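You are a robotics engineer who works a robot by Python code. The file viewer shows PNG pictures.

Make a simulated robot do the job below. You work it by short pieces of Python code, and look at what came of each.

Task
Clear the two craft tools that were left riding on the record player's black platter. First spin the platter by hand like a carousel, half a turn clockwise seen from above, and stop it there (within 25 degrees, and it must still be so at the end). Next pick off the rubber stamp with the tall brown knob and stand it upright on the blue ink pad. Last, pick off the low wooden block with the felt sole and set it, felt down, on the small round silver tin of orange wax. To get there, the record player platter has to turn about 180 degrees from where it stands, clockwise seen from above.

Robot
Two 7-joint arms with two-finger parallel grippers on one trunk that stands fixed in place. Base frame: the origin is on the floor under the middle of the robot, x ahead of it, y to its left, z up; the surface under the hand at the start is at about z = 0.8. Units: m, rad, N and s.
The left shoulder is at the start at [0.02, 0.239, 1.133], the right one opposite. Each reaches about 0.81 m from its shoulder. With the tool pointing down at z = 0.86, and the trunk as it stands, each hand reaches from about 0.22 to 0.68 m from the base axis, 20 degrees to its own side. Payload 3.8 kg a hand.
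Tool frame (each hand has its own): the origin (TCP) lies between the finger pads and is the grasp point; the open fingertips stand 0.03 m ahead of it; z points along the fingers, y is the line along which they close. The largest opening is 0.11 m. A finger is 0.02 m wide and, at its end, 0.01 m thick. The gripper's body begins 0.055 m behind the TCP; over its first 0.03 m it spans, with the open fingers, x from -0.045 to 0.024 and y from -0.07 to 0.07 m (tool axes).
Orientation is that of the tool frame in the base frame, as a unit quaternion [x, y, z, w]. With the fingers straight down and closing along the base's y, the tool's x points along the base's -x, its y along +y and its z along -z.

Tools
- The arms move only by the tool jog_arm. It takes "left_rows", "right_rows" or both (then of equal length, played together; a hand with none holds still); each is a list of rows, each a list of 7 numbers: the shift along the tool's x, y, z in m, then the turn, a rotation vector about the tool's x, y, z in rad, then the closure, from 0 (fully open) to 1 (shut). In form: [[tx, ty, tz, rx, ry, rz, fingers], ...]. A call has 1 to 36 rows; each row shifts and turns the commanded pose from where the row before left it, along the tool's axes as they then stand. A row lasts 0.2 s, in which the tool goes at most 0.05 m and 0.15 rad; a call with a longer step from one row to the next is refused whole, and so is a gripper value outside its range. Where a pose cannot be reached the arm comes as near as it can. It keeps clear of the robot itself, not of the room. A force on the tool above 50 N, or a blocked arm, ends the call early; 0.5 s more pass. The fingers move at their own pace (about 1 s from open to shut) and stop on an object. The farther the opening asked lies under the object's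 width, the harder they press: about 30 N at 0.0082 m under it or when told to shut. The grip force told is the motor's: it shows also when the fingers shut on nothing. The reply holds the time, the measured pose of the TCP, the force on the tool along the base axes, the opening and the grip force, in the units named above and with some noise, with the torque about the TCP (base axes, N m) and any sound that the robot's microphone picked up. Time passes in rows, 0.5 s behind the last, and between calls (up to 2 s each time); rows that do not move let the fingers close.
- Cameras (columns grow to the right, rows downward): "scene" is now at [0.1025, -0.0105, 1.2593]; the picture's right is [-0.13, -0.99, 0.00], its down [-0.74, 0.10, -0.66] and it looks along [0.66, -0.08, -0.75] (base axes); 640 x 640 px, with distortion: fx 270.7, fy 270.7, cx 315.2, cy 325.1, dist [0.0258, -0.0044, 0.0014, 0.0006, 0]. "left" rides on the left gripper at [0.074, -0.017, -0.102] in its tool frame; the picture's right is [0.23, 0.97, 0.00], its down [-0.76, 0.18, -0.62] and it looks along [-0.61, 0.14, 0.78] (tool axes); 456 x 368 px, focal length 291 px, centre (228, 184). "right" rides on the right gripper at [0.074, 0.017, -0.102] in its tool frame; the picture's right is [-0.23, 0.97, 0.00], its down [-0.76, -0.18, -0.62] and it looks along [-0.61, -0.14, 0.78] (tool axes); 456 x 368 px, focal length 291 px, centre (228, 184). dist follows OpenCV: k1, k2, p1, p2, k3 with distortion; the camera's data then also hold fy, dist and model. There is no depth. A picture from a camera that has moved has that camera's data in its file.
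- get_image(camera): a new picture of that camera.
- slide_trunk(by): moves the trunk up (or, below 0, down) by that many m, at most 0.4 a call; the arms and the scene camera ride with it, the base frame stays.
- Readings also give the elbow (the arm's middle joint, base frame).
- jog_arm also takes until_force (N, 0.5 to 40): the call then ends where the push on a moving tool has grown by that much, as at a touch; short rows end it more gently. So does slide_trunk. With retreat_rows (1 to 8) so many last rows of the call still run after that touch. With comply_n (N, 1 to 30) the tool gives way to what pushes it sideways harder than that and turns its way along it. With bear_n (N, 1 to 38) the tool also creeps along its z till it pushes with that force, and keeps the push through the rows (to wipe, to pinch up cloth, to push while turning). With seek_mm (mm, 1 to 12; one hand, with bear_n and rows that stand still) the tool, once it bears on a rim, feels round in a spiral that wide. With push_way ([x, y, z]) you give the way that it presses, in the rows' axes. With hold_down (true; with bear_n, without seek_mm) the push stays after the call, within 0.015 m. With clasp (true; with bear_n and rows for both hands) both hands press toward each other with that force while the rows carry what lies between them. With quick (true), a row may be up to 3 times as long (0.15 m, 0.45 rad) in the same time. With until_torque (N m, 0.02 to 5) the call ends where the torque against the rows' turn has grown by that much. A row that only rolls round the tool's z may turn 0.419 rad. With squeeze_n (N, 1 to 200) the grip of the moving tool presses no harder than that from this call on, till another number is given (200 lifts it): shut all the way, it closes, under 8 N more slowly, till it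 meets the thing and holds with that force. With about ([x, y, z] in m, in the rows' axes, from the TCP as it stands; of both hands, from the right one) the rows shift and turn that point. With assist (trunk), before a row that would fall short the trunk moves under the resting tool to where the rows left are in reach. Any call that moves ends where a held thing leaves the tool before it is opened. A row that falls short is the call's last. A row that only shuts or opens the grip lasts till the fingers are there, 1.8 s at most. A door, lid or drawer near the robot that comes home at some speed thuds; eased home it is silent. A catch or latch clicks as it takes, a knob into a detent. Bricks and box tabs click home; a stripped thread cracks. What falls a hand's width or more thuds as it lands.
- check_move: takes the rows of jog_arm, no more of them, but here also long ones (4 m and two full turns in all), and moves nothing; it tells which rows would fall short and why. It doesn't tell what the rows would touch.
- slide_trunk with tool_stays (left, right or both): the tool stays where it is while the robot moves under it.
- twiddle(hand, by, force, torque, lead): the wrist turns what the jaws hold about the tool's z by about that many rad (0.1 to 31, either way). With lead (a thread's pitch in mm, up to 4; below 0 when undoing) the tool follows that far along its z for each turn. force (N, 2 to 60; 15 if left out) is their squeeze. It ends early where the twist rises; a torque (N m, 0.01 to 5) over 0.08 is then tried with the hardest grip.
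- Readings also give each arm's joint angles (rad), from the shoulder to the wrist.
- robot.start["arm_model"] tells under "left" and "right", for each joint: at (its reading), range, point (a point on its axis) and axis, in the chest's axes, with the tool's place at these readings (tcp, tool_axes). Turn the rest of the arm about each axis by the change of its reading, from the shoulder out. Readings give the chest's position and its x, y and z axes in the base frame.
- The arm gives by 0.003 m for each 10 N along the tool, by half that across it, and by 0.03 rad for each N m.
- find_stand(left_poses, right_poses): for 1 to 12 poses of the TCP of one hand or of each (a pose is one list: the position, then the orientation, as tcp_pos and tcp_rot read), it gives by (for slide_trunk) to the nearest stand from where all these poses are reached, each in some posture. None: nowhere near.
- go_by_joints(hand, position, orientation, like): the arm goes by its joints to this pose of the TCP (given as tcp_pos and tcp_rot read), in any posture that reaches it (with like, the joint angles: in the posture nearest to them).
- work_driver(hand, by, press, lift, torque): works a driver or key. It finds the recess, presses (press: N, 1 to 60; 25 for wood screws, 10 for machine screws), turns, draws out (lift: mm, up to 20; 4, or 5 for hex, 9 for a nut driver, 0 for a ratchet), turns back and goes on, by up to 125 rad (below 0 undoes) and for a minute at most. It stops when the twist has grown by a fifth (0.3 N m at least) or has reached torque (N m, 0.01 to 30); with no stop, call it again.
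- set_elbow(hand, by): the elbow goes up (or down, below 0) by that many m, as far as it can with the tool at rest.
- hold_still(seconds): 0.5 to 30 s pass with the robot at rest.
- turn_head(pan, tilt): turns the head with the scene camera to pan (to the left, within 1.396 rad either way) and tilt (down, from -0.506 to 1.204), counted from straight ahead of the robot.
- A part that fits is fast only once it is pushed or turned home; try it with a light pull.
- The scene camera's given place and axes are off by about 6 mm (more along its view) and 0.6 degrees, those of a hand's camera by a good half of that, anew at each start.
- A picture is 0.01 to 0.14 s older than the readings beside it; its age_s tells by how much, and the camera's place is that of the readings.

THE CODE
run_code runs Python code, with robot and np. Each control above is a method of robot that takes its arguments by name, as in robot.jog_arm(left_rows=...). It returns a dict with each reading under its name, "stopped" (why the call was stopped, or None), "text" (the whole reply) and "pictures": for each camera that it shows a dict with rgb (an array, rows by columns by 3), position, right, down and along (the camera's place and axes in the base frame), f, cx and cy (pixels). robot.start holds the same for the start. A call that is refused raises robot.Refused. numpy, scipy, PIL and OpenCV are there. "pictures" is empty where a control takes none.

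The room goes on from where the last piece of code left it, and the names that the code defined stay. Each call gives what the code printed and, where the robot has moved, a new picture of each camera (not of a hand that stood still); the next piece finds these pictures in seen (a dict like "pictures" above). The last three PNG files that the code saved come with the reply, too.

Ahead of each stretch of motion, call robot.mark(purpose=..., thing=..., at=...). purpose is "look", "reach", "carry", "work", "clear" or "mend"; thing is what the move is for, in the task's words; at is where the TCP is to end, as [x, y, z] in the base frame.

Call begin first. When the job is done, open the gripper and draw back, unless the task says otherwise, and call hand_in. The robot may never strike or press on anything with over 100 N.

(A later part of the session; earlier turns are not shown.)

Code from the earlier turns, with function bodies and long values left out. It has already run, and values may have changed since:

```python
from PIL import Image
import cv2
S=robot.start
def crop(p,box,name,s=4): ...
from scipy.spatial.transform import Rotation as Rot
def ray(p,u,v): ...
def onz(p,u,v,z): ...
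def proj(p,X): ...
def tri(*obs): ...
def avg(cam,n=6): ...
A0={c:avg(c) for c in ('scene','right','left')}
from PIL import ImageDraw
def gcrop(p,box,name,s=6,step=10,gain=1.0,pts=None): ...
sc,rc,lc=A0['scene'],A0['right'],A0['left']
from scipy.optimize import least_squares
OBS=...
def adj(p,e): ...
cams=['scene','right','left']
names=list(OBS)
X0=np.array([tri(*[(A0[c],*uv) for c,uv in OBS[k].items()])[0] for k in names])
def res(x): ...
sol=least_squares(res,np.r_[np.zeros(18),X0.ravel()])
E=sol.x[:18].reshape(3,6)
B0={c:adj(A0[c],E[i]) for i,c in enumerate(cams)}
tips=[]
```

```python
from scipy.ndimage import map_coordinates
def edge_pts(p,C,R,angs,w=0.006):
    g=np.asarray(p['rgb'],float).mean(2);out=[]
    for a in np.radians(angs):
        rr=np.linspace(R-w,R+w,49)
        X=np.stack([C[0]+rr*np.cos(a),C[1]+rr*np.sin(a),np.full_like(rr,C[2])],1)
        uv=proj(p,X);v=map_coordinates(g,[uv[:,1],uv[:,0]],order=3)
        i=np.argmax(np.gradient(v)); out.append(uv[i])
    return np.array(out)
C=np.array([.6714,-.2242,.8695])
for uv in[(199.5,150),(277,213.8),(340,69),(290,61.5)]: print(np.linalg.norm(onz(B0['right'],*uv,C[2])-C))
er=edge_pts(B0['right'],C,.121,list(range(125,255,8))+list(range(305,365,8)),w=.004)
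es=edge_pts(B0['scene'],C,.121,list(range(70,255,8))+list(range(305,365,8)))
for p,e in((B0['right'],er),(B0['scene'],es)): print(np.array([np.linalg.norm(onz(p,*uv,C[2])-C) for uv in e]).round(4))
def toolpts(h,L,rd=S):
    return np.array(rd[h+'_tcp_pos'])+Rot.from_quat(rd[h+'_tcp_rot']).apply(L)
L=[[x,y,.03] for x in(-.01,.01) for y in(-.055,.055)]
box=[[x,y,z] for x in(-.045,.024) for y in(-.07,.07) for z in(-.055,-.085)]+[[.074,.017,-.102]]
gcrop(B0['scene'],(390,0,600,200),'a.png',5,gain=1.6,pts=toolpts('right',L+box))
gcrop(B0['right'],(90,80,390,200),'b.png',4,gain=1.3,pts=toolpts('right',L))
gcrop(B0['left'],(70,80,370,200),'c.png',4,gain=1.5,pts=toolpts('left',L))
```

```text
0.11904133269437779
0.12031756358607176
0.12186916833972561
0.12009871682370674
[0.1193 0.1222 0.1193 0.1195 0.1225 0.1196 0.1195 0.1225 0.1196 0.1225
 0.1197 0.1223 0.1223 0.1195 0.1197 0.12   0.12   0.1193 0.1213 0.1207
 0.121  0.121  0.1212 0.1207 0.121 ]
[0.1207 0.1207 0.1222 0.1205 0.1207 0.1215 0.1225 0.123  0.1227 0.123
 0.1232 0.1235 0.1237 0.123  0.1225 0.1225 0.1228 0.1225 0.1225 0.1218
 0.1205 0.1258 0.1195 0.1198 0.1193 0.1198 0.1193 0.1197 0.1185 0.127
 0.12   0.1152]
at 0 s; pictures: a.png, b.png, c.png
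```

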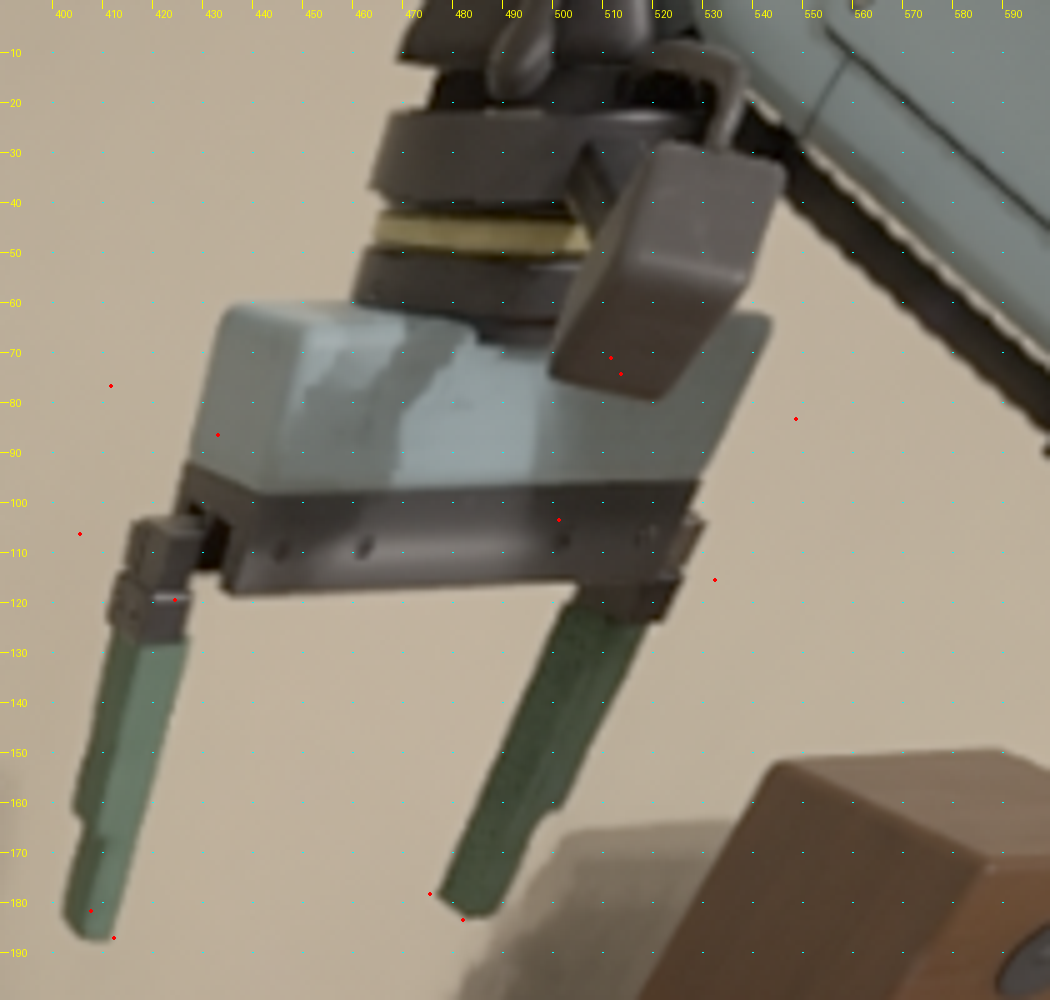

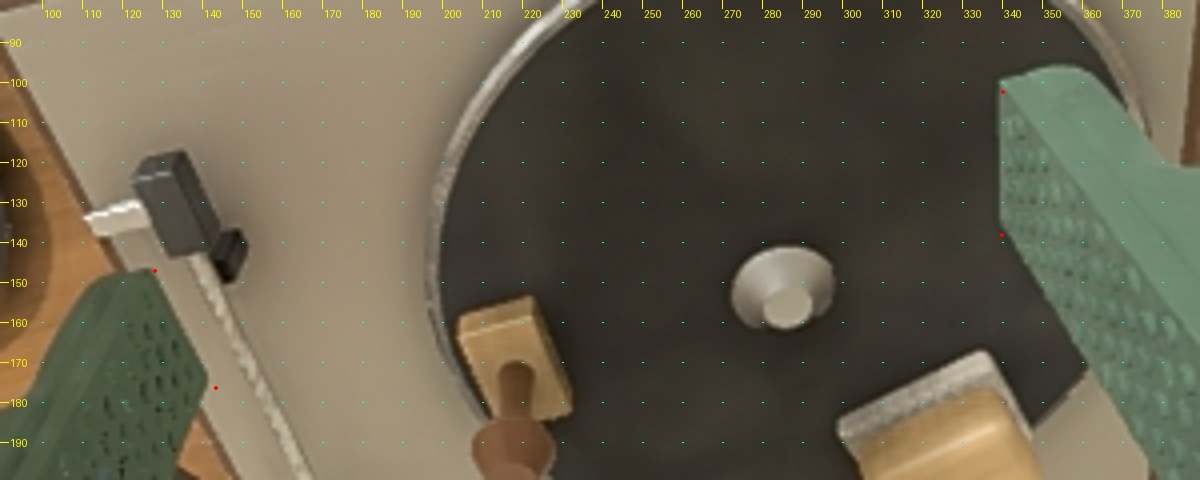

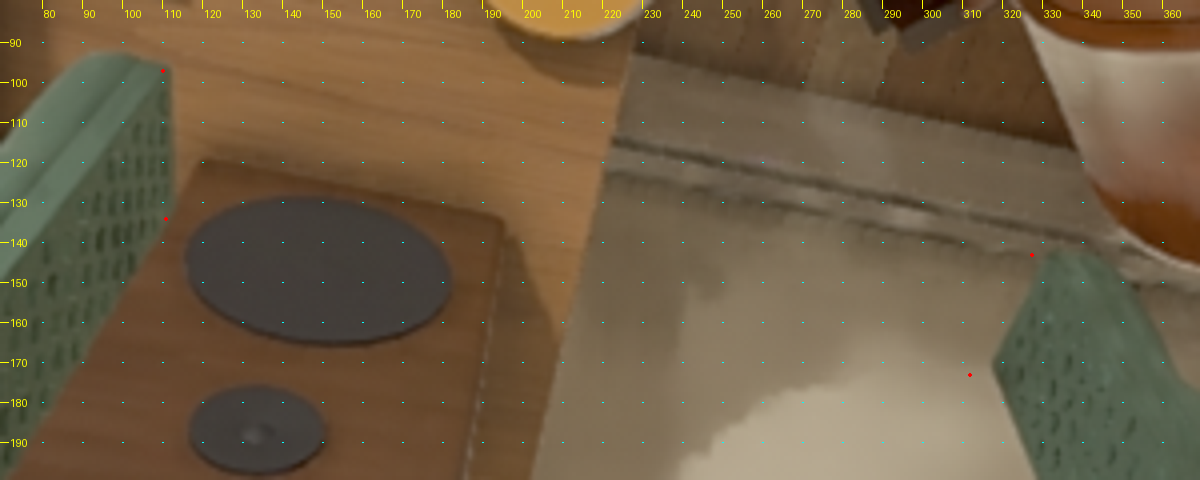

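```python
r_,s_=B0['right'],B0['scene']
def height(p,uv,xy):
    o,d=ray(p,*uv);t=((np.array(xy[:2])-o[:2])@d[:2])/(d[:2]@d[:2]);X=o+t*d
    return X[2],np.linalg.norm(X[:2]-xy[:2])
b=onz(r_,222.8,153.3,C[2]);zt=height(r_,(222.6,158.3),b)[0];print('stamp corner',b,zt, height(s_,(406.5,246.3),onz(s_,406,250.7,C[2])))
cs=[onz(r_,*uv,.8825) for uv in[(222.6,158.3),(204,163.5),(232.5,182.8)]];print(np.round(cs,4))
st=(cs[1]+cs[2])/2;print('stamp',st,height(r_,(217.2,199.8),st),height(s_,(414.5,218.3),st))
print('stamp polar',np.linalg.norm((st-C)[:2]),np.degrees(np.arctan2(*(st-C)[1::-1])))
print('felt',onz(r_,335.5,166.5,C[2]),onz(r_,298.7,184.5,C[2]),onz(s_,331.5,234,C[2]))
DOWN=Rot.from_quat([0,1,0,0])
def ori(tilt,yaw=0,roll=0):
    return Rot.from_euler('z',yaw,degrees=True)*Rot.from_euler('y',-tilt,degrees=True)*Rot.from_euler('x',roll,degrees=True)*DOWN
def torows(p0,R0,poses):
    rows=[]
    for p,R,g in poses:
        rows.append([*map(float,R0.inv().apply(p-p0)),*map(float,(R0.inv()*R).as_rotvec()),float(g)]);p0,R0=p,R
    return rows
p0=np.array(S['right_tcp_pos']);R0=Rot.from_quat(S['right_tcp_rot'])
def chk(p,R):
    return robot.check_move(right_rows=torows(p0,R0,[(np.array(p),R,0)]))['text']
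for tip,t,y in[((.671,-.269,.87),10,0),((.671,-.269,.87),16,0),((.671,-.179,.87),16,0),((.626,-.224,.87),4,0),((.575,.136,.825),25,30),((.575,.136,.825),18,30),((.581,-.029,.84),16,10)]:
    R=ori(t,y);print(tip,t,y,R.apply([0,0,1]).round(2),chk(np.array(tip)-R.apply([0,0,.03]),R))
```

```text
stamp corner [ 0.654189   -0.30935765  0.8695    ] 0.8821039738443146 (np.float64(0.8813695988439887), np.float64(0.0018858522850108707))
[[ 0.6539 -0.3094  0.8825]
 [ 0.6563 -0.3364  0.8825]
 [ 0.6984 -0.3056  0.8825]]
stamp [ 0.67736062 -0.32101567  0.8825    ] (np.float64(0.9386388545906128), np.float64(0.00036164171330771417)) (np.float64(0.9381355662387394), np.float64(0.0004551185729175694))
stamp polar 0.09699898261404181 -86.47693529478413
felt [ 0.71340242 -0.15646597  0.8695    ] [ 0.73470534 -0.21089989  0.8695    ] [ 0.74803861 -0.14004904  0.8695    ]
(0.671, -0.269, 0.87) 10 0 [ 0.17  0.   -0.98] every row is in reach
(0.671, -0.269, 0.87) 16 0 [ 0.28  0.   -0.96] every row is in reach
(0.671, -0.179, 0.87) 16 0 [ 0.28  0.   -0.96] every row is in reach
(0.626, -0.224, 0.87) 4 0 [ 0.07  0.   -1.  ] every row is in reach
(0.575, 0.136, 0.825) 25 30 [ 0.37  0.21 -0.91] every row is in reach
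(0.575, 0.136, 0.825) 18 30 [ 0.27  0.15 -0.95] every row is in reach
(0.581, -0.029, 0.84) 16 10 [ 0.27  0.05 -0.96] every row is in reach
at 0 s; pictures: scene
```

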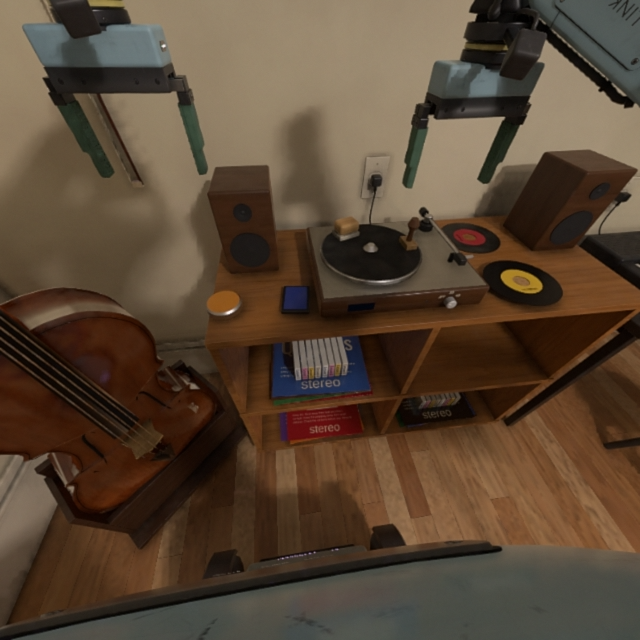

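```python
M=S['arm_model']['right']
def fk(q):
    P=np.array(M['point']+[M['tcp']],float);Ax=np.array(M['axis'],float);T=np.array(M['tool_axes'],float)
    for i in range(7):
        R=Rot.from_rotvec(Ax[i]/np.linalg.norm(Ax[i])*(q[i]-M['at'][i]))
        P[i+1:]=P[i]+R.apply(P[i+1:]-P[i]);T=R.apply(T)
        if i<6: Ax[i+1:]=R.apply(Ax[i+1:])
    return P,T
for e in(0.035,.2,.4,.6,.8,1.0):
    q=list(M['at']);q[3]=e;P,_=fk(q);print(e,np.linalg.norm(P[5]-P[1]).round(4))
SH=np.array([.02,-.2388,1.1321])
def rotC(X,deg): return C+Rot.from_euler('z',deg,degrees=True).apply(np.array(X)-C)
stamp_pts=np.array([[st[0]+r*np.cos(a),st[1]+r*np.sin(a),C[2]+h] for h,r in((.069,.007),(.056,.0125),(.047,.007),(.03,.005)) for a in np.linspace(0,6.28,12)]+[[st[0]+dx,st[1]+dy,.8825] for dx in(-.023,0,.023) for dy in(-.015,.015)])
spin_pts=np.array([[C[0]+r*np.cos(a),C[1]+r*np.sin(a),C[2]+h] for h,r in((0,.018),(.012,.008)) for a in np.linspace(0,6.28,24)])
BOX=[((-.01,-.01,0),(.01,.01,.03)),((-.011,-.016,-.055),(.011,.016,.005)),((-.045,-.06,-.11),(.024,.06,-.055)),((.055,-.005,-.15),(.11,.04,-.09))]
def clear(p,R,pts):
    L=R.inv().apply(pts-p)
    return [float(np.linalg.norm(np.maximum(0,np.maximum(np.array(a)-L,L-np.array(b))),axis=1).min()) for a,b in BOX]
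def arcpose(r,a,tilt):
    R=ori(tilt);tip=C+[r*np.cos(np.radians(a)),r*np.sin(np.radians(a)),.01*np.sin(np.radians(abs(tilt)))]
    return tip-R.apply([0,0,.03]),R
for r,a0 in((.045,270),(.05,265),(.055,260),(.06,255),(.07,248),(.08,243)):
  for wx in(.615,.625):
    out=[];dm=0
    for d in np.linspace(0,180,37):
        x=C[0]+r*np.cos(np.radians(a0-d));t=max(0,np.degrees(np.arcsin((x-wx)/.22)))
        p,R=arcpose(r,a0-d,t);dm=max(dm,np.linalg.norm(p-R.apply([0,0,.19])-SH))
        out.append(clear(p,R,rotC(stamp_pts,-d))+clear(p,R,spin_pts)[:1])
    print(r,a0,wx,round(t),np.min(out,0).round(3),round(dm,3))
```

```text
0.035 0.6209
0.2 0.6228
0.4 0.6194
0.6 0.6098
0.8 0.5942
1.0 0.5726
0.045 270 0.615 15 [0.022 0.016 0.013 0.048 0.013] 0.6
0.045 270 0.625 12 [0.022 0.017 0.014 0.049 0.013] 0.61
0.05 265 0.615 16 [0.018 0.011 0.012 0.049 0.018] 0.6
0.05 265 0.625 13 [0.018 0.012 0.013 0.05  0.018] 0.61
0.055 260 0.615 17 [0.014 0.007 0.012 0.049 0.023] 0.601
0.055 260 0.625 15 [0.014 0.008 0.013 0.05  0.023] 0.611
0.06 255 0.615 19 [0.009 0.004 0.011 0.049 0.028] 0.602
0.06 255 0.625 16 [0.009 0.005 0.012 0.049 0.028] 0.611
0.07 248 0.615 22 [0.003 0.001 0.008 0.047 0.038] 0.603
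0.07 248 0.625 19 [0.003 0.002 0.009 0.048 0.038] 0.613
0.08 243 0.615 25 [0.004 0.    0.005 0.045 0.048] 0.604
0.08 243 0.625 22 [0.004 0.001 0.006 0.045 0.048] 0.614
at 0 s; pictures: none, as the robot has not moved
```

```python
from scipy.spatial.transform import Slerp
from math import comb
def ease(t): return 0.5-0.5*np.cos(np.pi*np.clip(t,0,1))
def bez(ctrl,Ra,Rb,g0,g1,n,rspan=(0,.85),gspan=(0,.5)):
    ctrl=np.array(ctrl,float);k=len(ctrl)-1;u=np.linspace(0,1,400)
    B=sum(comb(k,i)*((u**i*(1-u)**(k-i))[:,None])*ctrl[i] for i in range(k+1))
    s=np.r_[0,np.cumsum(np.linalg.norm(np.diff(B,axis=0),axis=1))];s/=s[-1]
    sl=Slerp([0,1],Rot.concatenate([Ra,Rb]));out=[]
    for i in range(1,n+1):
        t=i/n;e=ease(t);p=np.array([np.interp(e,s,B[:,j]) for j in range(3)])
        out.append((p,sl(float(ease((t-rspan[0])/(rspan[1]-rspan[0])))),g0+(g1-g0)*np.clip((t-gspan[0])/(gspan[1]-gspan[0]),0,1)))
    return out
def cur(r,h='right'): return np.array(r[h+'_tcp_pos']),Rot.from_quat(r[h+'_tcp_rot'])
RA=.046
def tiltat(a): return max(0,np.degrees(np.arcsin((C[0]+RA*np.cos(np.radians(a))-.617)/.22)))
p1,R1=arcpose(RA,270,tiltat(270));ph=p1+[0,0,.014]
poses=bez([p0,[.62,-.268,1.07],ph+[0,0,.11],ph],R0,R1,0,1,13,rspan=(0,.7))
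rows=torows(p0,R0,poses);print(np.abs(rows).max(0).round(3));t=robot.check_move(right_rows=rows)['text'];print(t)
if 'every row' in t:
    robot.mark(purpose='reach',thing="record player's black platter",at=[float(x) for x in p1])
    r=robot.jog_arm(right_rows=rows);print(r['text'],ph,R1.as_quat())
```

```text
[0.022 0.001 0.03  0.    0.043 0.    1.   ]
every row is in reach
time_s: 3.1
left_tcp_pos: [0.5281, 0.1453, 1.1373]
left_tcp_rot: [0.0, 1.0, 0.0, 0.0]
left_wrist_force: [0.8, -0.4, 0.0]
left_torque: [0.02, -0.01, -0.03]
left_gripper_width: 0.11
left_gripper_force: 0.0
left_joint angles: [1.787, 0.367, -1.288, 1.161, -1.52, 1.981, -2.309]
left_elbow: [0.3243, 0.3286, 1.2058]
right_tcp_pos: [0.6643, -0.2703, 0.9155]
right_tcp_rot: [0.0, 0.992, -0.001, 0.122]
right_wrist_force: [-0.1, 0.4, -0.5]
right_torque: [0.0, 0.01, -0.02]
right_gripper_width: 0.0
right_gripper_force: 23.1
right_joint angles: [1.471, 0.408, -1.449, 0.747, -1.777, 1.328, -2.798]
right_elbow: [0.3248, -0.3386, 1.106]
right joints allow a turn about the tool's z of: [5.934, -0.175]
trunk travel left (down, up): [-0.229, 0.341]
chest position: [-0.0003, 0.0003, 1.1321]
chest axes: [[1.0, 0.0, 0.0], [0.0, 1.0, 0.0], [0.0, 0.0, 1.0]]
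head pan, tilt: [-0.127, 0.848] [ 0.66398182 -0.2702      0.9150411 ] [0.         0.99220611 0.         0.12460754]
at 3 s; pictures: scene, right
```

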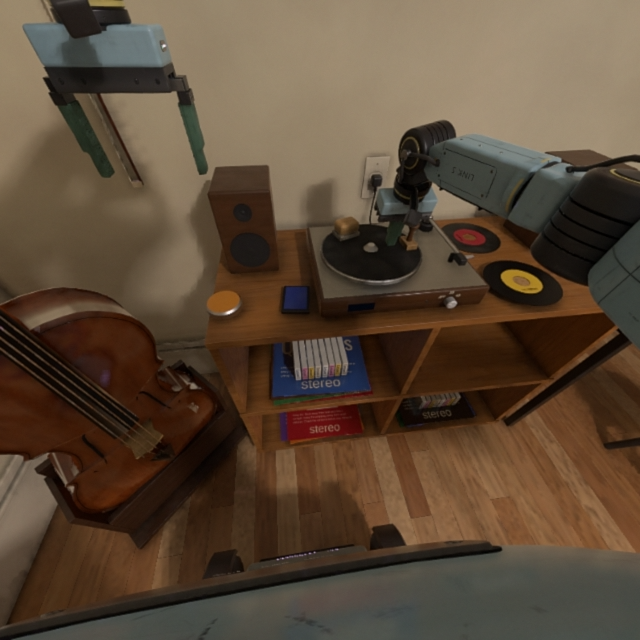

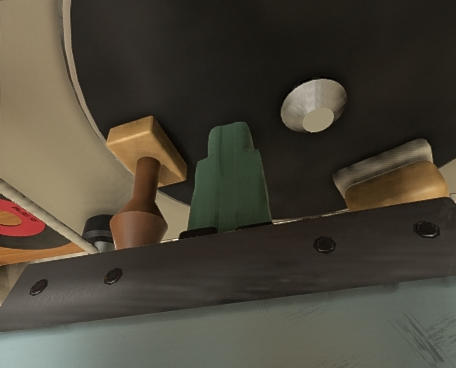

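```python
A1={c:avg(c,4) for c in('scene','right')};rd1=r
# hand camera error kept in camera axes
def cam_axes(p): return np.array([p['right'],p['down'],p['along']]).T
eR=np.r_[cam_axes(A0['right']).T@E[1,:3],cam_axes(A0['right']).T@E[1,3:]]
def adjR(p,e=None):
    e=eR if e is None else e;Mx=cam_axes(p);return adj(p,np.r_[Mx@e[:3],Mx@e[3:]])
r1=adjR(A1['right'])
ring=[C+[.12*np.cos(a),.12*np.sin(a),0] for a in np.linspace(0,6.28,73)]
gcrop(r1,(50,0,456,260),'a.png',3,gain=1.3,step=20,pts=np.r_[spin_pts,stamp_pts[:48],cs,ring,[[.7134,-.1565,.8695],[.7347,-.2109,.8695]]])
pc,Rc=cur(r)
N=28
arc=[(*arcpose(RA,270-180*ease(i/N),tiltat(270-180*ease(i/N))),1) for i in range(N+1)]
print(robot.check_move(right_rows=torows(ph,R1,arc))['text'])
```

```text
every row is in reach
at 3 s; pictures: scene, a.png
```

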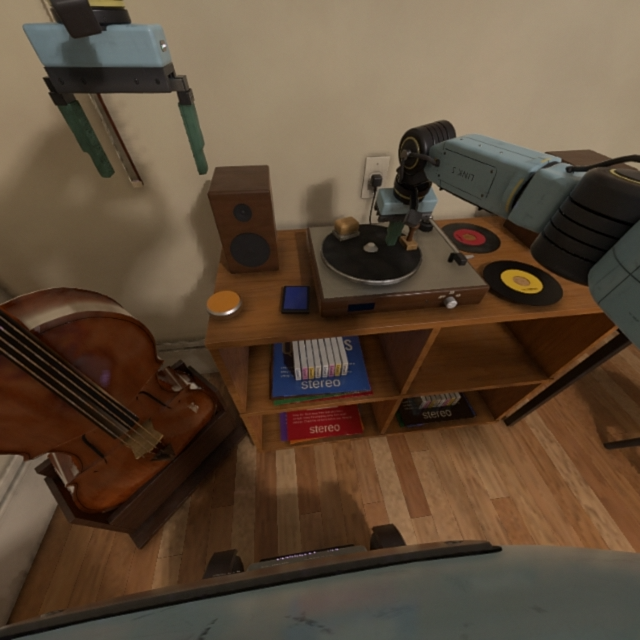

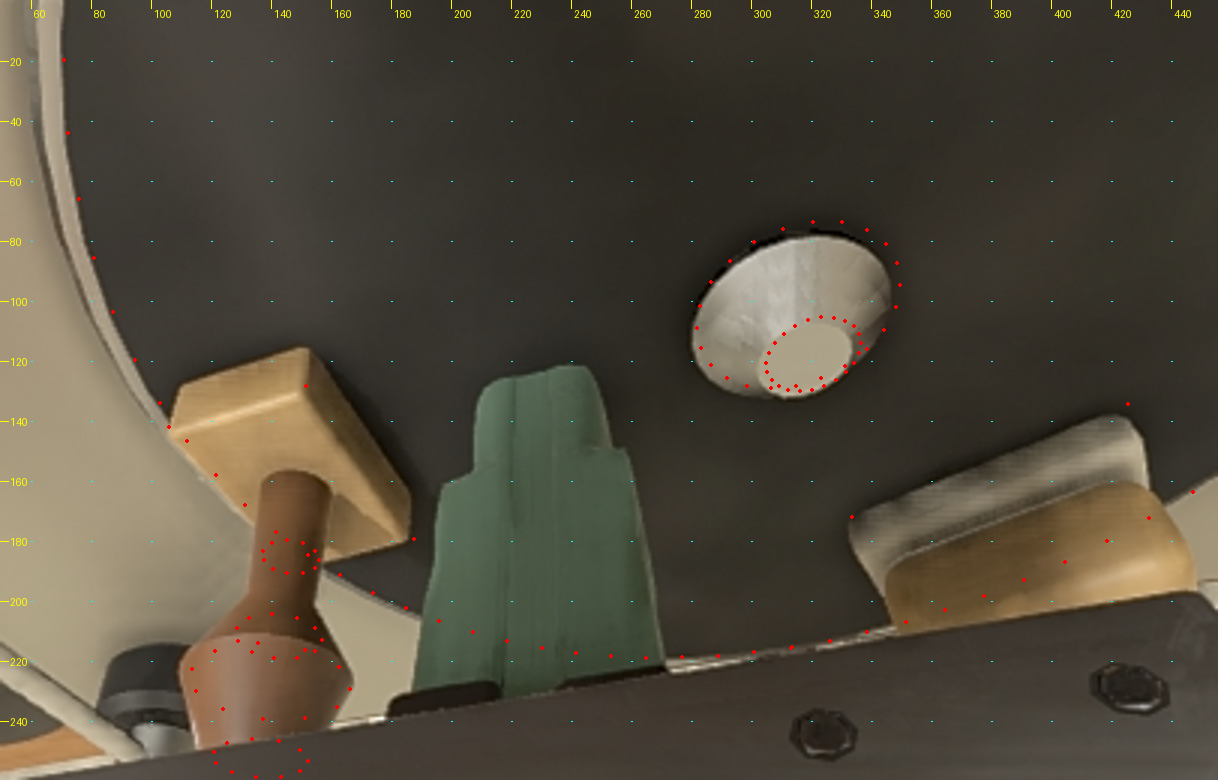

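```python
robot.mark(purpose='reach',thing="record player's black platter",at=[float(x) for x in p1])
poses=[(ph-[0,0,d],R1,1) for d in(.005,.009,.012,.014,.016,.018,.020)]
r=robot.jog_arm(right_rows=torows(ph,R1,poses),until_force=3)
def show(r,h='right'): print(r['stopped'],{k:r[k] for k in r if k.startswith(h) or k in('chest position','time_s')});print([l for l in r['text'].split('\n') if not l.startswith(('left','right','chest','trunk','head','time'))])
show(r);print(p1)
```

```text
stopped in row 6 (right hand): the force on the tool changed by as much as was asked; the commanded pose now lies on the row's line, as far along as the tool got {'time_s': 4.9, 'right_tcp_pos': [0.664, -0.2714, 0.9018], 'right_tcp_rot': [0.0, 0.992, -0.001, 0.122], 'right_wrist_force': [-0.1, -0.3, 2.0], 'right_torque': [0.02, 0.03, -0.05], 'right_gripper_width': 0.0, 'right_gripper_force': 22.6, 'right_joint angles': [1.452, 0.405, -1.452, 0.738, -1.782, 1.306, -2.8], 'right_elbow': [0.3249, -0.3372, 1.0987], "right joints allow a turn about the tool's z of": [5.934, -0.175], 'chest position': [-0.0004, 0.0003, 1.132]}
["stopped in row 6 (right hand): the force on the tool changed by as much as was asked; the commanded pose now lies on the row's line, as far along as the tool got"]
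[ 0.66398182 -0.2702      0.9010411 ]
at 5 s; pictures: scene, right
```

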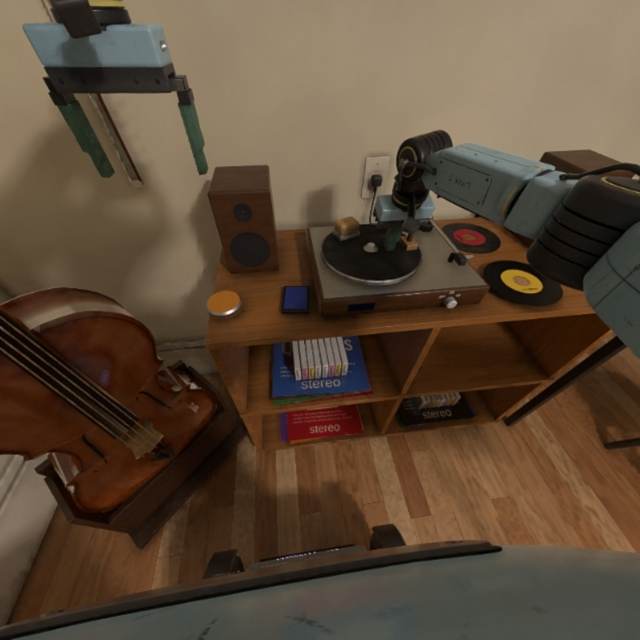

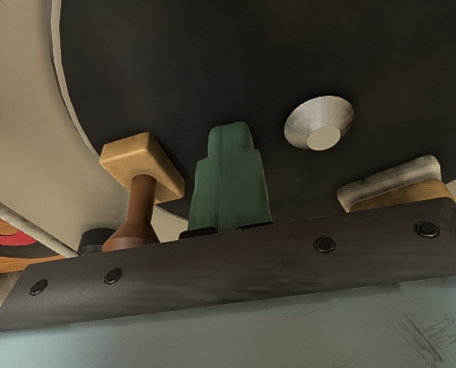

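```python
pc,Rc=cur(r);Lc=np.array([.01,0,.03])
C=np.array([.6718,-.2247,.8700])
k0=pc+R1.apply(Lc);rk=np.linalg.norm((k0-C)[:2]);a0=np.degrees(np.arctan2(*(k0-C)[1::-1]))%360
t0=tiltat(270);print(k0,rk,a0)
def kpose(d):
    a=np.radians(a0-d);k=np.array([C[0]+rk*np.cos(a),C[1]+rk*np.sin(a),k0[2]])
    t=np.degrees(np.arcsin(np.sin(np.radians(t0))+(k[0]-k0[0])/.22));R=ori(t)
    return k-R.apply(Lc),R
N=28;ds=[0,0]+[182*ease(i/N) for i in range(1,N+1)]+[182]
arc=[(*kpose(d),1) for d in ds]
cl=np.min([clear(p,R,rotC(stamp_pts,-d))+clear(p,R,spin_pts)[:1] for (p,R,_),d in zip(arc,ds)],0);print(cl.round(3))
rows=torows(pc,R1,arc);t=robot.check_move(right_rows=rows)['text'];print(t)
if 'every row' in t and cl.min()>.006:
    robot.mark(purpose='work',thing="record player's black platter",at=[float(x) for x in arc[-1][0]])
    r=robot.jog_arm(right_rows=rows,bear_n=7);show(r);print(arc[-1][0],arc[-1][1].as_quat())
```

```text
[ 0.66172872 -0.2714      0.8702589 ] 0.047773639471548175 257.8300325918315
[0.024 0.017 0.01  0.044 0.008]
every row is in reach
None {'time_s': 11.3, 'right_tcp_pos': [0.6819, -0.1767, 0.9019], 'right_tcp_rot': [-0.002, 0.984, -0.001, 0.176], 'right_wrist_force': [0.4, 0.2, 7.3], 'right_torque': [0.02, -0.02, -0.01], 'right_gripper_width': 0.0, 'right_gripper_force': 22.3, 'right_joint angles': [1.456, 0.234, -1.491, 0.703, -1.854, 1.208, -2.641], 'right_elbow': [0.3375, -0.2844, 1.0986], "right joints allow a turn about the tool's z of": [5.76, -0.349], 'chest position': [-0.0001, 0.0004, 1.1329]}
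[]
[ 0.68242894 -0.17837993  0.9018637 ] [0.         0.98424693 0.         0.17679928]
at 11 s; pictures: scene, right
```

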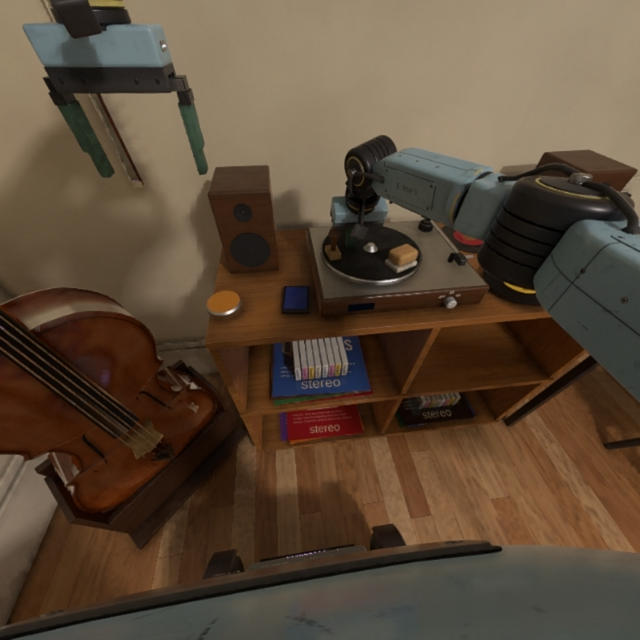

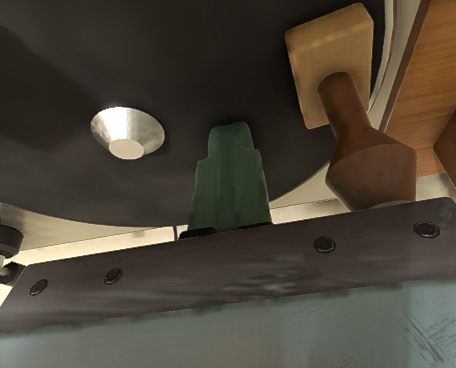

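```python
A2={c:avg(c,5) for c in('scene','right')};rd2=r
r2=adjR(A2['right']);s2=adj(A2['scene'],E[0])
gcrop(r2,(260,0,440,220),'a.png',5,gain=1.3)
gcrop(s2,(310,210,440,295),'b.png',10,gain=1.5)
gcrop(r2,(70,90,190,170),'c.png',6,gain=1.1,pts=[C,C+[0,0,.012]])
```

```text
at 11 s; pictures: a.png, b.png, c.png
```

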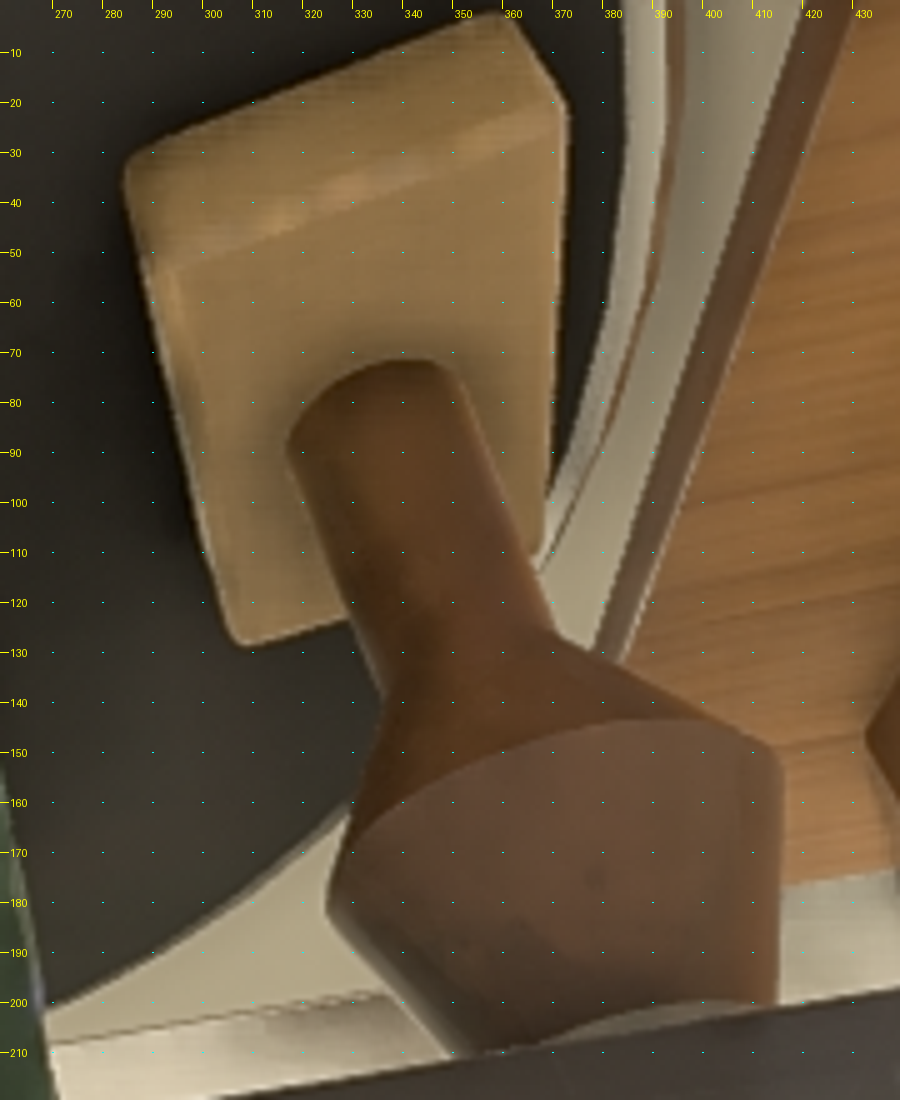

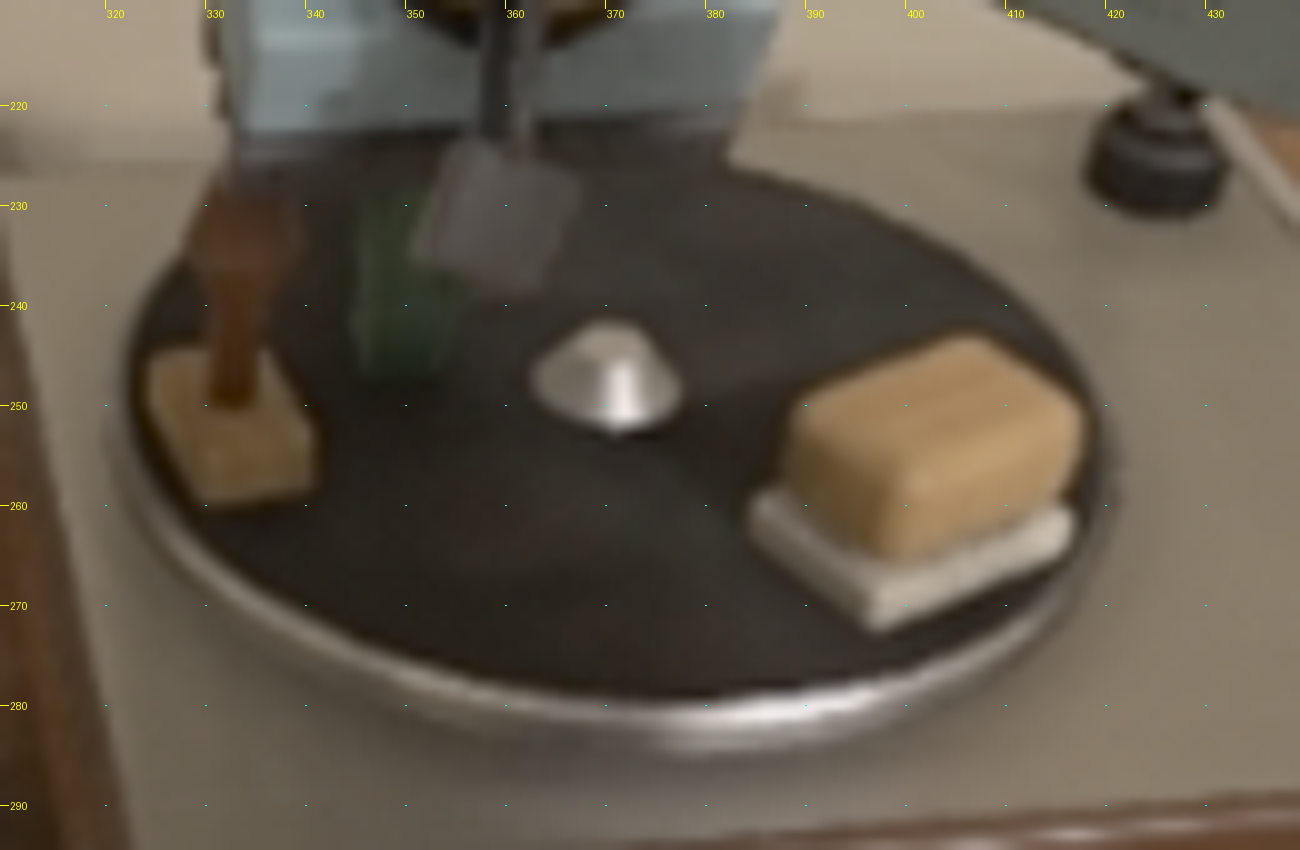

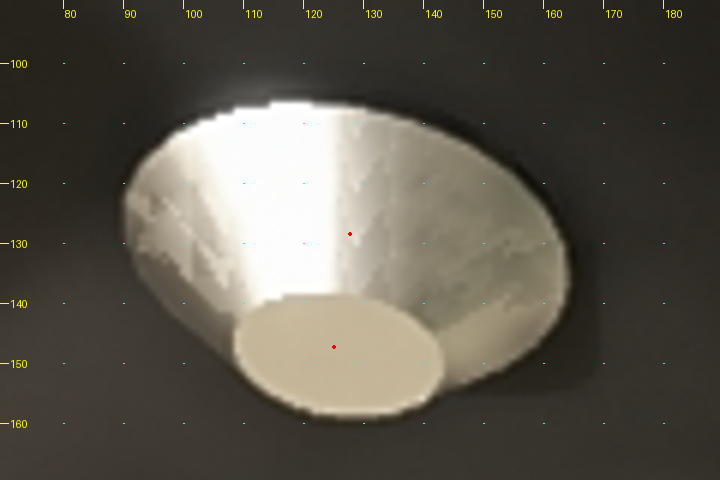

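```python
cs2=np.array([onz(r2,*uv,.883) for uv in[(289,54),(374,20),(306,130),(368,112)]]);print(cs2.round(4))
st2=(cs2[1]+cs2[2])/2
ang=lambda X:np.degrees(np.arctan2(X[1]-C[1],X[0]-C[0]))
print('stamp',st2,np.linalg.norm((st2-C)[:2]),'turn cw',(ang(st)-ang(st2))%360,'stamp yaw',np.degrees(np.arctan2(*(cs2[2]-cs2[0])[1::-1])))
for z in(.922,.924,.926,.928):
    Q=np.array([onz(r2,*uv,z)[:2] for uv in[(325,180),(333,165),(350,153),(370,146),(390,143.3),(405,145.3),(416,153)]])
    s=np.linalg.lstsq(np.c_[2*Q,np.ones(len(Q))],(Q**2).sum(1),rcond=None)[0];print(z,s[:2].round(4),np.sqrt(s[2]+s[:2]@s[:2]).round(4))
fc=np.array([onz(s2,*uv,.870) for uv in[(384,263.5),(396.8,273.3),(416.7,264.3)]]);print(fc.round(4))
bk=(fc[0]+fc[2])/2;print('block',bk,np.linalg.norm(fc[0]-fc[1]),np.linalg.norm(fc[2]-fc[1]),np.degrees(np.arctan2(*(fc[0]-fc[1])[1::-1])),np.degrees(np.arctan2(*(fc[1]-fc[2])[1::-1])))
print('block top',height(s2,(403,249),bk))
```

```text
[[ 0.6417 -0.1456  0.883 ]
 [ 0.6366 -0.1181  0.883 ]
 [ 0.6843 -0.1392  0.883 ]
 [ 0.6804 -0.1119  0.883 ]]
stamp [ 0.66045651 -0.12866837  0.883     ] 0.09669927415385594 turn cw 176.56750610719868 stamp yaw 8.537254352309628
0.922 [ 0.6641 -0.1271] 0.0143
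0.924 [ 0.6607 -0.1284] 0.0137
0.926 [ 0.6572 -0.1297] 0.0132
0.928 [ 0.6537 -0.1309] 0.0126
[[ 0.606  -0.2405  0.87  ]
 [ 0.5672 -0.2585  0.87  ]
 [ 0.5941 -0.3149  0.87  ]]
block [ 0.60004737 -0.27770982  0.87      ] 0.04277796218492166 0.062447687854942695 24.948615903807895 115.48648021755668
block top (np.float64(0.9090096536912943), np.float64(0.003609677094584376))
at 11 s; pictures: none, as the robot has not moved
```

```python
ST=np.array([.6606,-.1286,.924])
stamp2=np.array([[ST[0]+q*np.cos(a),ST[1]+q*np.sin(a),z] for z,q in((.939,.008),(.924,.0137),(.914,.007),(.90,.006)) for a in np.linspace(0,6.28,16)])
def clear2(p,R,g,pts):
    w=.055*(1-g);L=R.inv().apply(pts-p);L2=L.copy();L2[:,1]=np.abs(L[:,1])
    f=lambda L,a,b:float(np.linalg.norm(np.maximum(0,np.maximum(np.array(a)-L,L-np.array(b))),axis=1).min())
    return [f(L2,(-.01,w,0),(.01,w+.01,.03)),f(L2,(-.011,w,-.055),(.011,w+.016,.005))]+[f(L,*b) for b in BOX[2:]]
pc,Rc=cur(r)
Rs=ori(16,10);pg=ST-Rs.apply([0,0,.010]);ppre=pg-Rs.apply([0,0,.055])
poses=bez([pc,pc+[0,0,.05],pc+[-.01,0,.095],ppre+[0,0,.012],ppre],Rc,Rs,1,.45,10,rspan=(.2,1),gspan=(.4,.8))
print(np.round([clear2(p,R,g,stamp2) for p,R,g in poses],3).min(1))
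rows=torows(pc,Rc,poses);t=robot.check_move(right_rows=rows+torows(ppre,Rs,[(pg,Rs,.45)]))['text'];print(t)
if 'every row' in t and min(min(clear2(p,R,g,stamp2)) for p,R,g in poses)>.008:
    robot.mark(purpose='reach',thing='rubber stamp with the tall brown knob',at=[float(x) for x in pg])
    r=robot.jog_arm(right_rows=rows);show(r);print(ppre,Rs.as_quat())
```

```text
[0.013 0.019 0.019 0.022 0.016 0.009 0.019 0.027 0.031 0.03 ]
every row is in reach
None {'time_s': 13.7, 'right_tcp_pos': [0.6438, -0.1321, 0.9824], 'right_tcp_rot': [-0.085, 0.986, 0.014, 0.14], 'right_wrist_force': [0.0, 0.1, 0.4], 'right_torque': [0.02, 0.0, 0.0], 'right_gripper_width': 0.0604, 'right_gripper_force': 0.1, 'right_joint angles': [1.58, 0.278, -1.457, 0.935, -1.763, 1.415, -2.655], 'right_elbow': [0.3389, -0.2986, 1.1401], "right joints allow a turn about the tool's z of": [5.76, -0.349], 'chest position': [0.0003, 0.0005, 1.1319]}
[]
[ 0.64295576 -0.13171116  0.98648201] [-0.08630755  0.9864998   0.01212973  0.13864351]
at 14 s; pictures: scene, right
```

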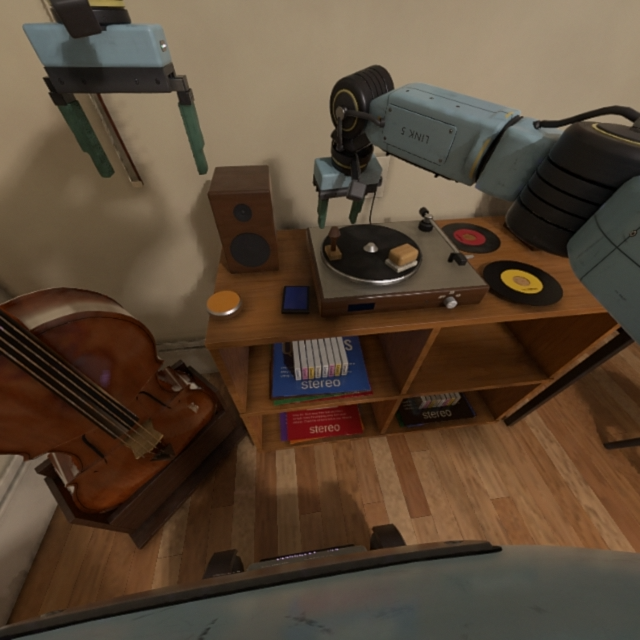

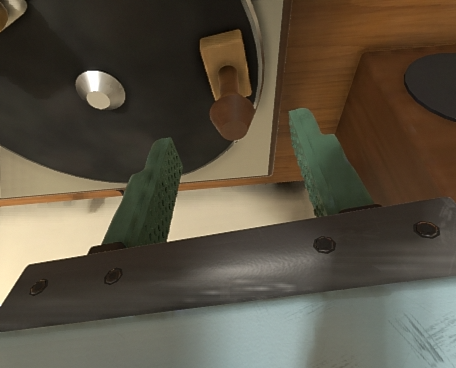

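```python
A3={c:avg(c,4) for c in('scene','right')}
r3=adjR(A3['right']);s3=adj(A3['scene'],E[0])
gcrop(r3,(140,10,330,180),'a.png',5,gain=1.3,pts=np.r_[stamp2[:32],cs2])
```

```text
at 14 s; pictures: a.png
```

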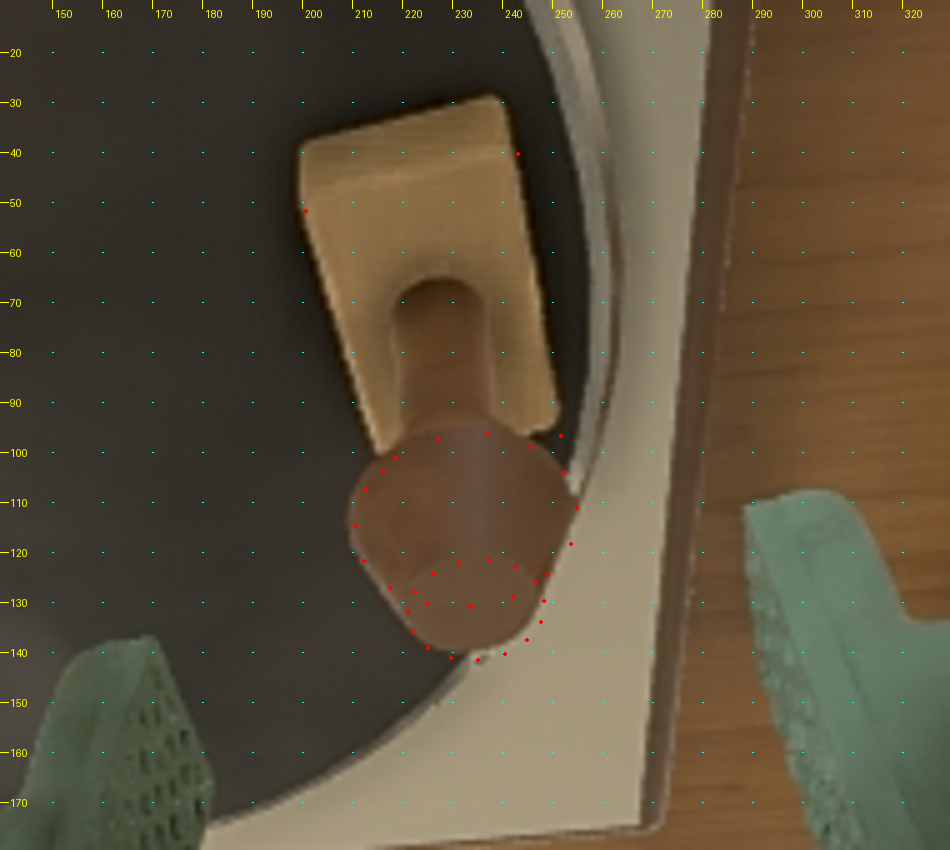

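```python
ST=np.array([.6600,-.1288,.924]);pg=ST-Rs.apply([0,0,.010])
pc,Rc=cur(r)
poses=bez([pc,pg],Rc,Rs,.45,.55,6,gspan=(.3,1))+[(pg,Rs,1)]
robot.mark(purpose='reach',thing='rubber stamp with the tall brown knob',at=[float(x) for x in pg])
r=robot.jog_arm(right_rows=torows(pc,Rc,poses),squeeze_n=15);show(r);print(pg)
```

```text
None {'time_s': 16.4, 'right_tcp_pos': [0.6566, -0.1302, 0.9353], 'right_tcp_rot': [-0.086, 0.987, 0.009, 0.138], 'right_wrist_force': [0.4, -0.2, -0.3], 'right_torque': [0.02, -0.01, 0.0], 'right_gripper_width': 0.0264, 'right_gripper_force': 14.2, 'right_joint angles': [1.511, 0.213, -1.482, 0.803, -1.784, 1.333, -2.714], 'right_elbow': [0.3407, -0.2801, 1.1168], "right joints allow a turn about the tool's z of": [5.76, -0.175], 'chest position': [0.0003, 0.0004, 1.1319]}
[]
[ 0.6572855  -0.12927864  0.93361262]
at 16 s; pictures: scene, right
```

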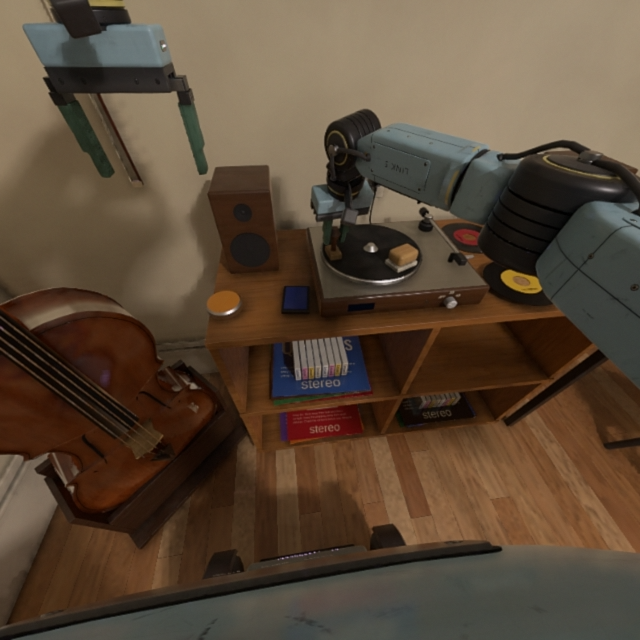

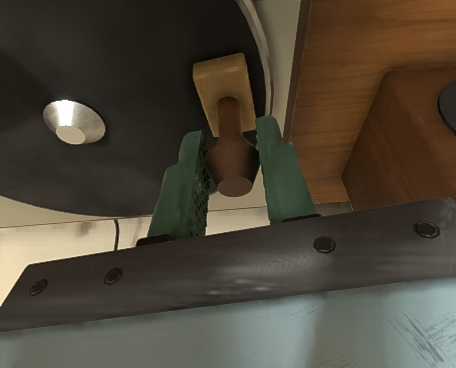

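```python
for z in(.8,.9,1.0,1.1): print(z,'neck ray',onz(B0['scene'],0,325,z).round(2),'bow',onz(B0['scene'],138,185,z).round(2))
print('cello corner',tri((B0['scene'],160,362),(B0['left'],321,60)))
pc,Rc=cur(r);base_local=Rc.inv().apply(np.array([ST[0],ST[1],.8703])-pc);grip_rd=r;grip_pic=adjR(avg('right',3))
PAD=np.array([.5809,-.0292,.8105])
Rp=Rot.from_euler('z',-14,degrees=True)*Rc;pp=PAD-Rp.apply(base_local);pph=pp+[0,0,.016]
poses=bez([pc,pc+[0,0,.055],pc+[-.02,.025,.05],pph+[0,0,.11],pph+[0,0,.06],pph],Rc,Rp,1,1,14,rspan=(.2,.8))
print(np.round([p+R.apply(base_local) for p,R,g in poses],3))
rows=torows(pc,Rc,poses)
pl,Rl=cur(r,'left');plg=np.array([.42,.29,1.15])
lrows=torows(pl,Rl,bez([pl,plg],Rl,Rl,0,0,14))
print(robot.check_move(right_rows=rows,left_rows=lrows)['text'])
```

```text
0.8 neck ray [0.58 0.6  0.8 ] bow [1.3  0.53 0.8 ]
0.9 neck ray [0.47 0.47 0.9 ] bow [1.03 0.41 0.9 ]
1.0 neck ray [0.37 0.33 1.  ] bow [0.77 0.29 1.  ]
1.1 neck ray [0.26 0.19 1.1 ] bow [0.51 0.17 1.1 ]
cello corner (array([0.5821, 0.3633, 0.6016]), [0.0008, 0.0008])
[[ 0.66  -0.129  0.873]
 [ 0.66  -0.128  0.881]
 [ 0.658 -0.126  0.894]
 [ 0.651 -0.117  0.907]
 [ 0.639 -0.102  0.915]
 [ 0.625 -0.084  0.918]
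 [ 0.61  -0.066  0.915]
 [ 0.596 -0.048  0.905]
 [ 0.587 -0.037  0.887]
 [ 0.583 -0.031  0.868]
 [ 0.581 -0.03   0.85 ]
 [ 0.581 -0.029  0.837]
 [ 0.581 -0.029  0.829]
 [ 0.581 -0.029  0.826]]
every row is in reach
at 16 s; pictures: scene
```

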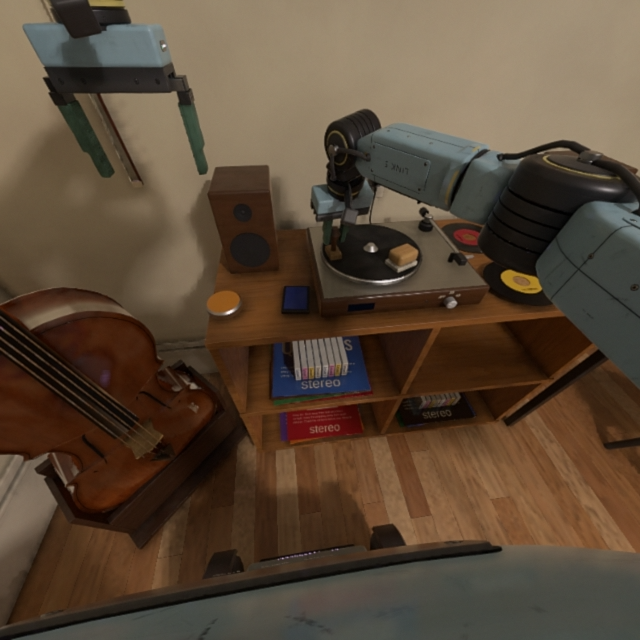

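```python
plg=np.array([.47,.28,1.16]);lrows=torows(pl,Rl,bez([pl,plg],Rl,Rl,0,0,14))
robot.mark(purpose='carry',thing='rubber stamp with the tall brown knob',at=[float(x) for x in pp])
r=robot.jog_arm(right_rows=rows,left_rows=lrows);show(r);print(pph,Rp.as_quat(),r['left_tcp_pos'],r['left_elbow'])
A4={c:avg(c,4) for c in('scene','right')}
r4=adjR(A4['right']);s4=adj(A4['scene'],E[0])
pc,Rc=cur(r)
padc=np.array([[.6218,-.0077,.8105],[.6158,-.0598,.8105],[.5458,.002,.8105],[.54,-.0512,.8105],PAD])
gcrop(r4,(110,0,350,210),'a.png',4,gain=1.3,pts=padc)
gcrop(grip_pic,(110,0,350,210),'b.png',4,gain=1.3)
gcrop(s4,(255,230,345,325),'c.png',9,gain=1.6,pts=padc)
```

```text
None {'time_s': 19.6, 'right_tcp_pos': [0.5771, -0.0289, 0.8905], 'right_tcp_rot': [0.036, 0.99, -0.006, 0.138], 'right_wrist_force': [0.0, -0.2, -0.3], 'right_torque': [0.0, 0.0, -0.01], 'right_gripper_width': 0.0264, 'right_gripper_force': 13.5, 'right_joint angles': [1.456, 0.157, -1.573, 1.159, -1.916, 1.381, -2.033], 'right_elbow': [0.3429, -0.2596, 1.0957], "right joints allow a turn about the tool's z of": [5.411, -0.873], 'chest position': [0.0003, 0.0004, 1.1316]}
[]
[ 0.5772623  -0.02973588  0.8915    ] [ 0.03491403  0.9897824  -0.00788234  0.13802058] [0.4707, 0.2795, 1.1594] [0.2395, 0.4445, 1.2544]
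at 20 s; pictures: scene, right, left, a.png, b.png, c.png
```

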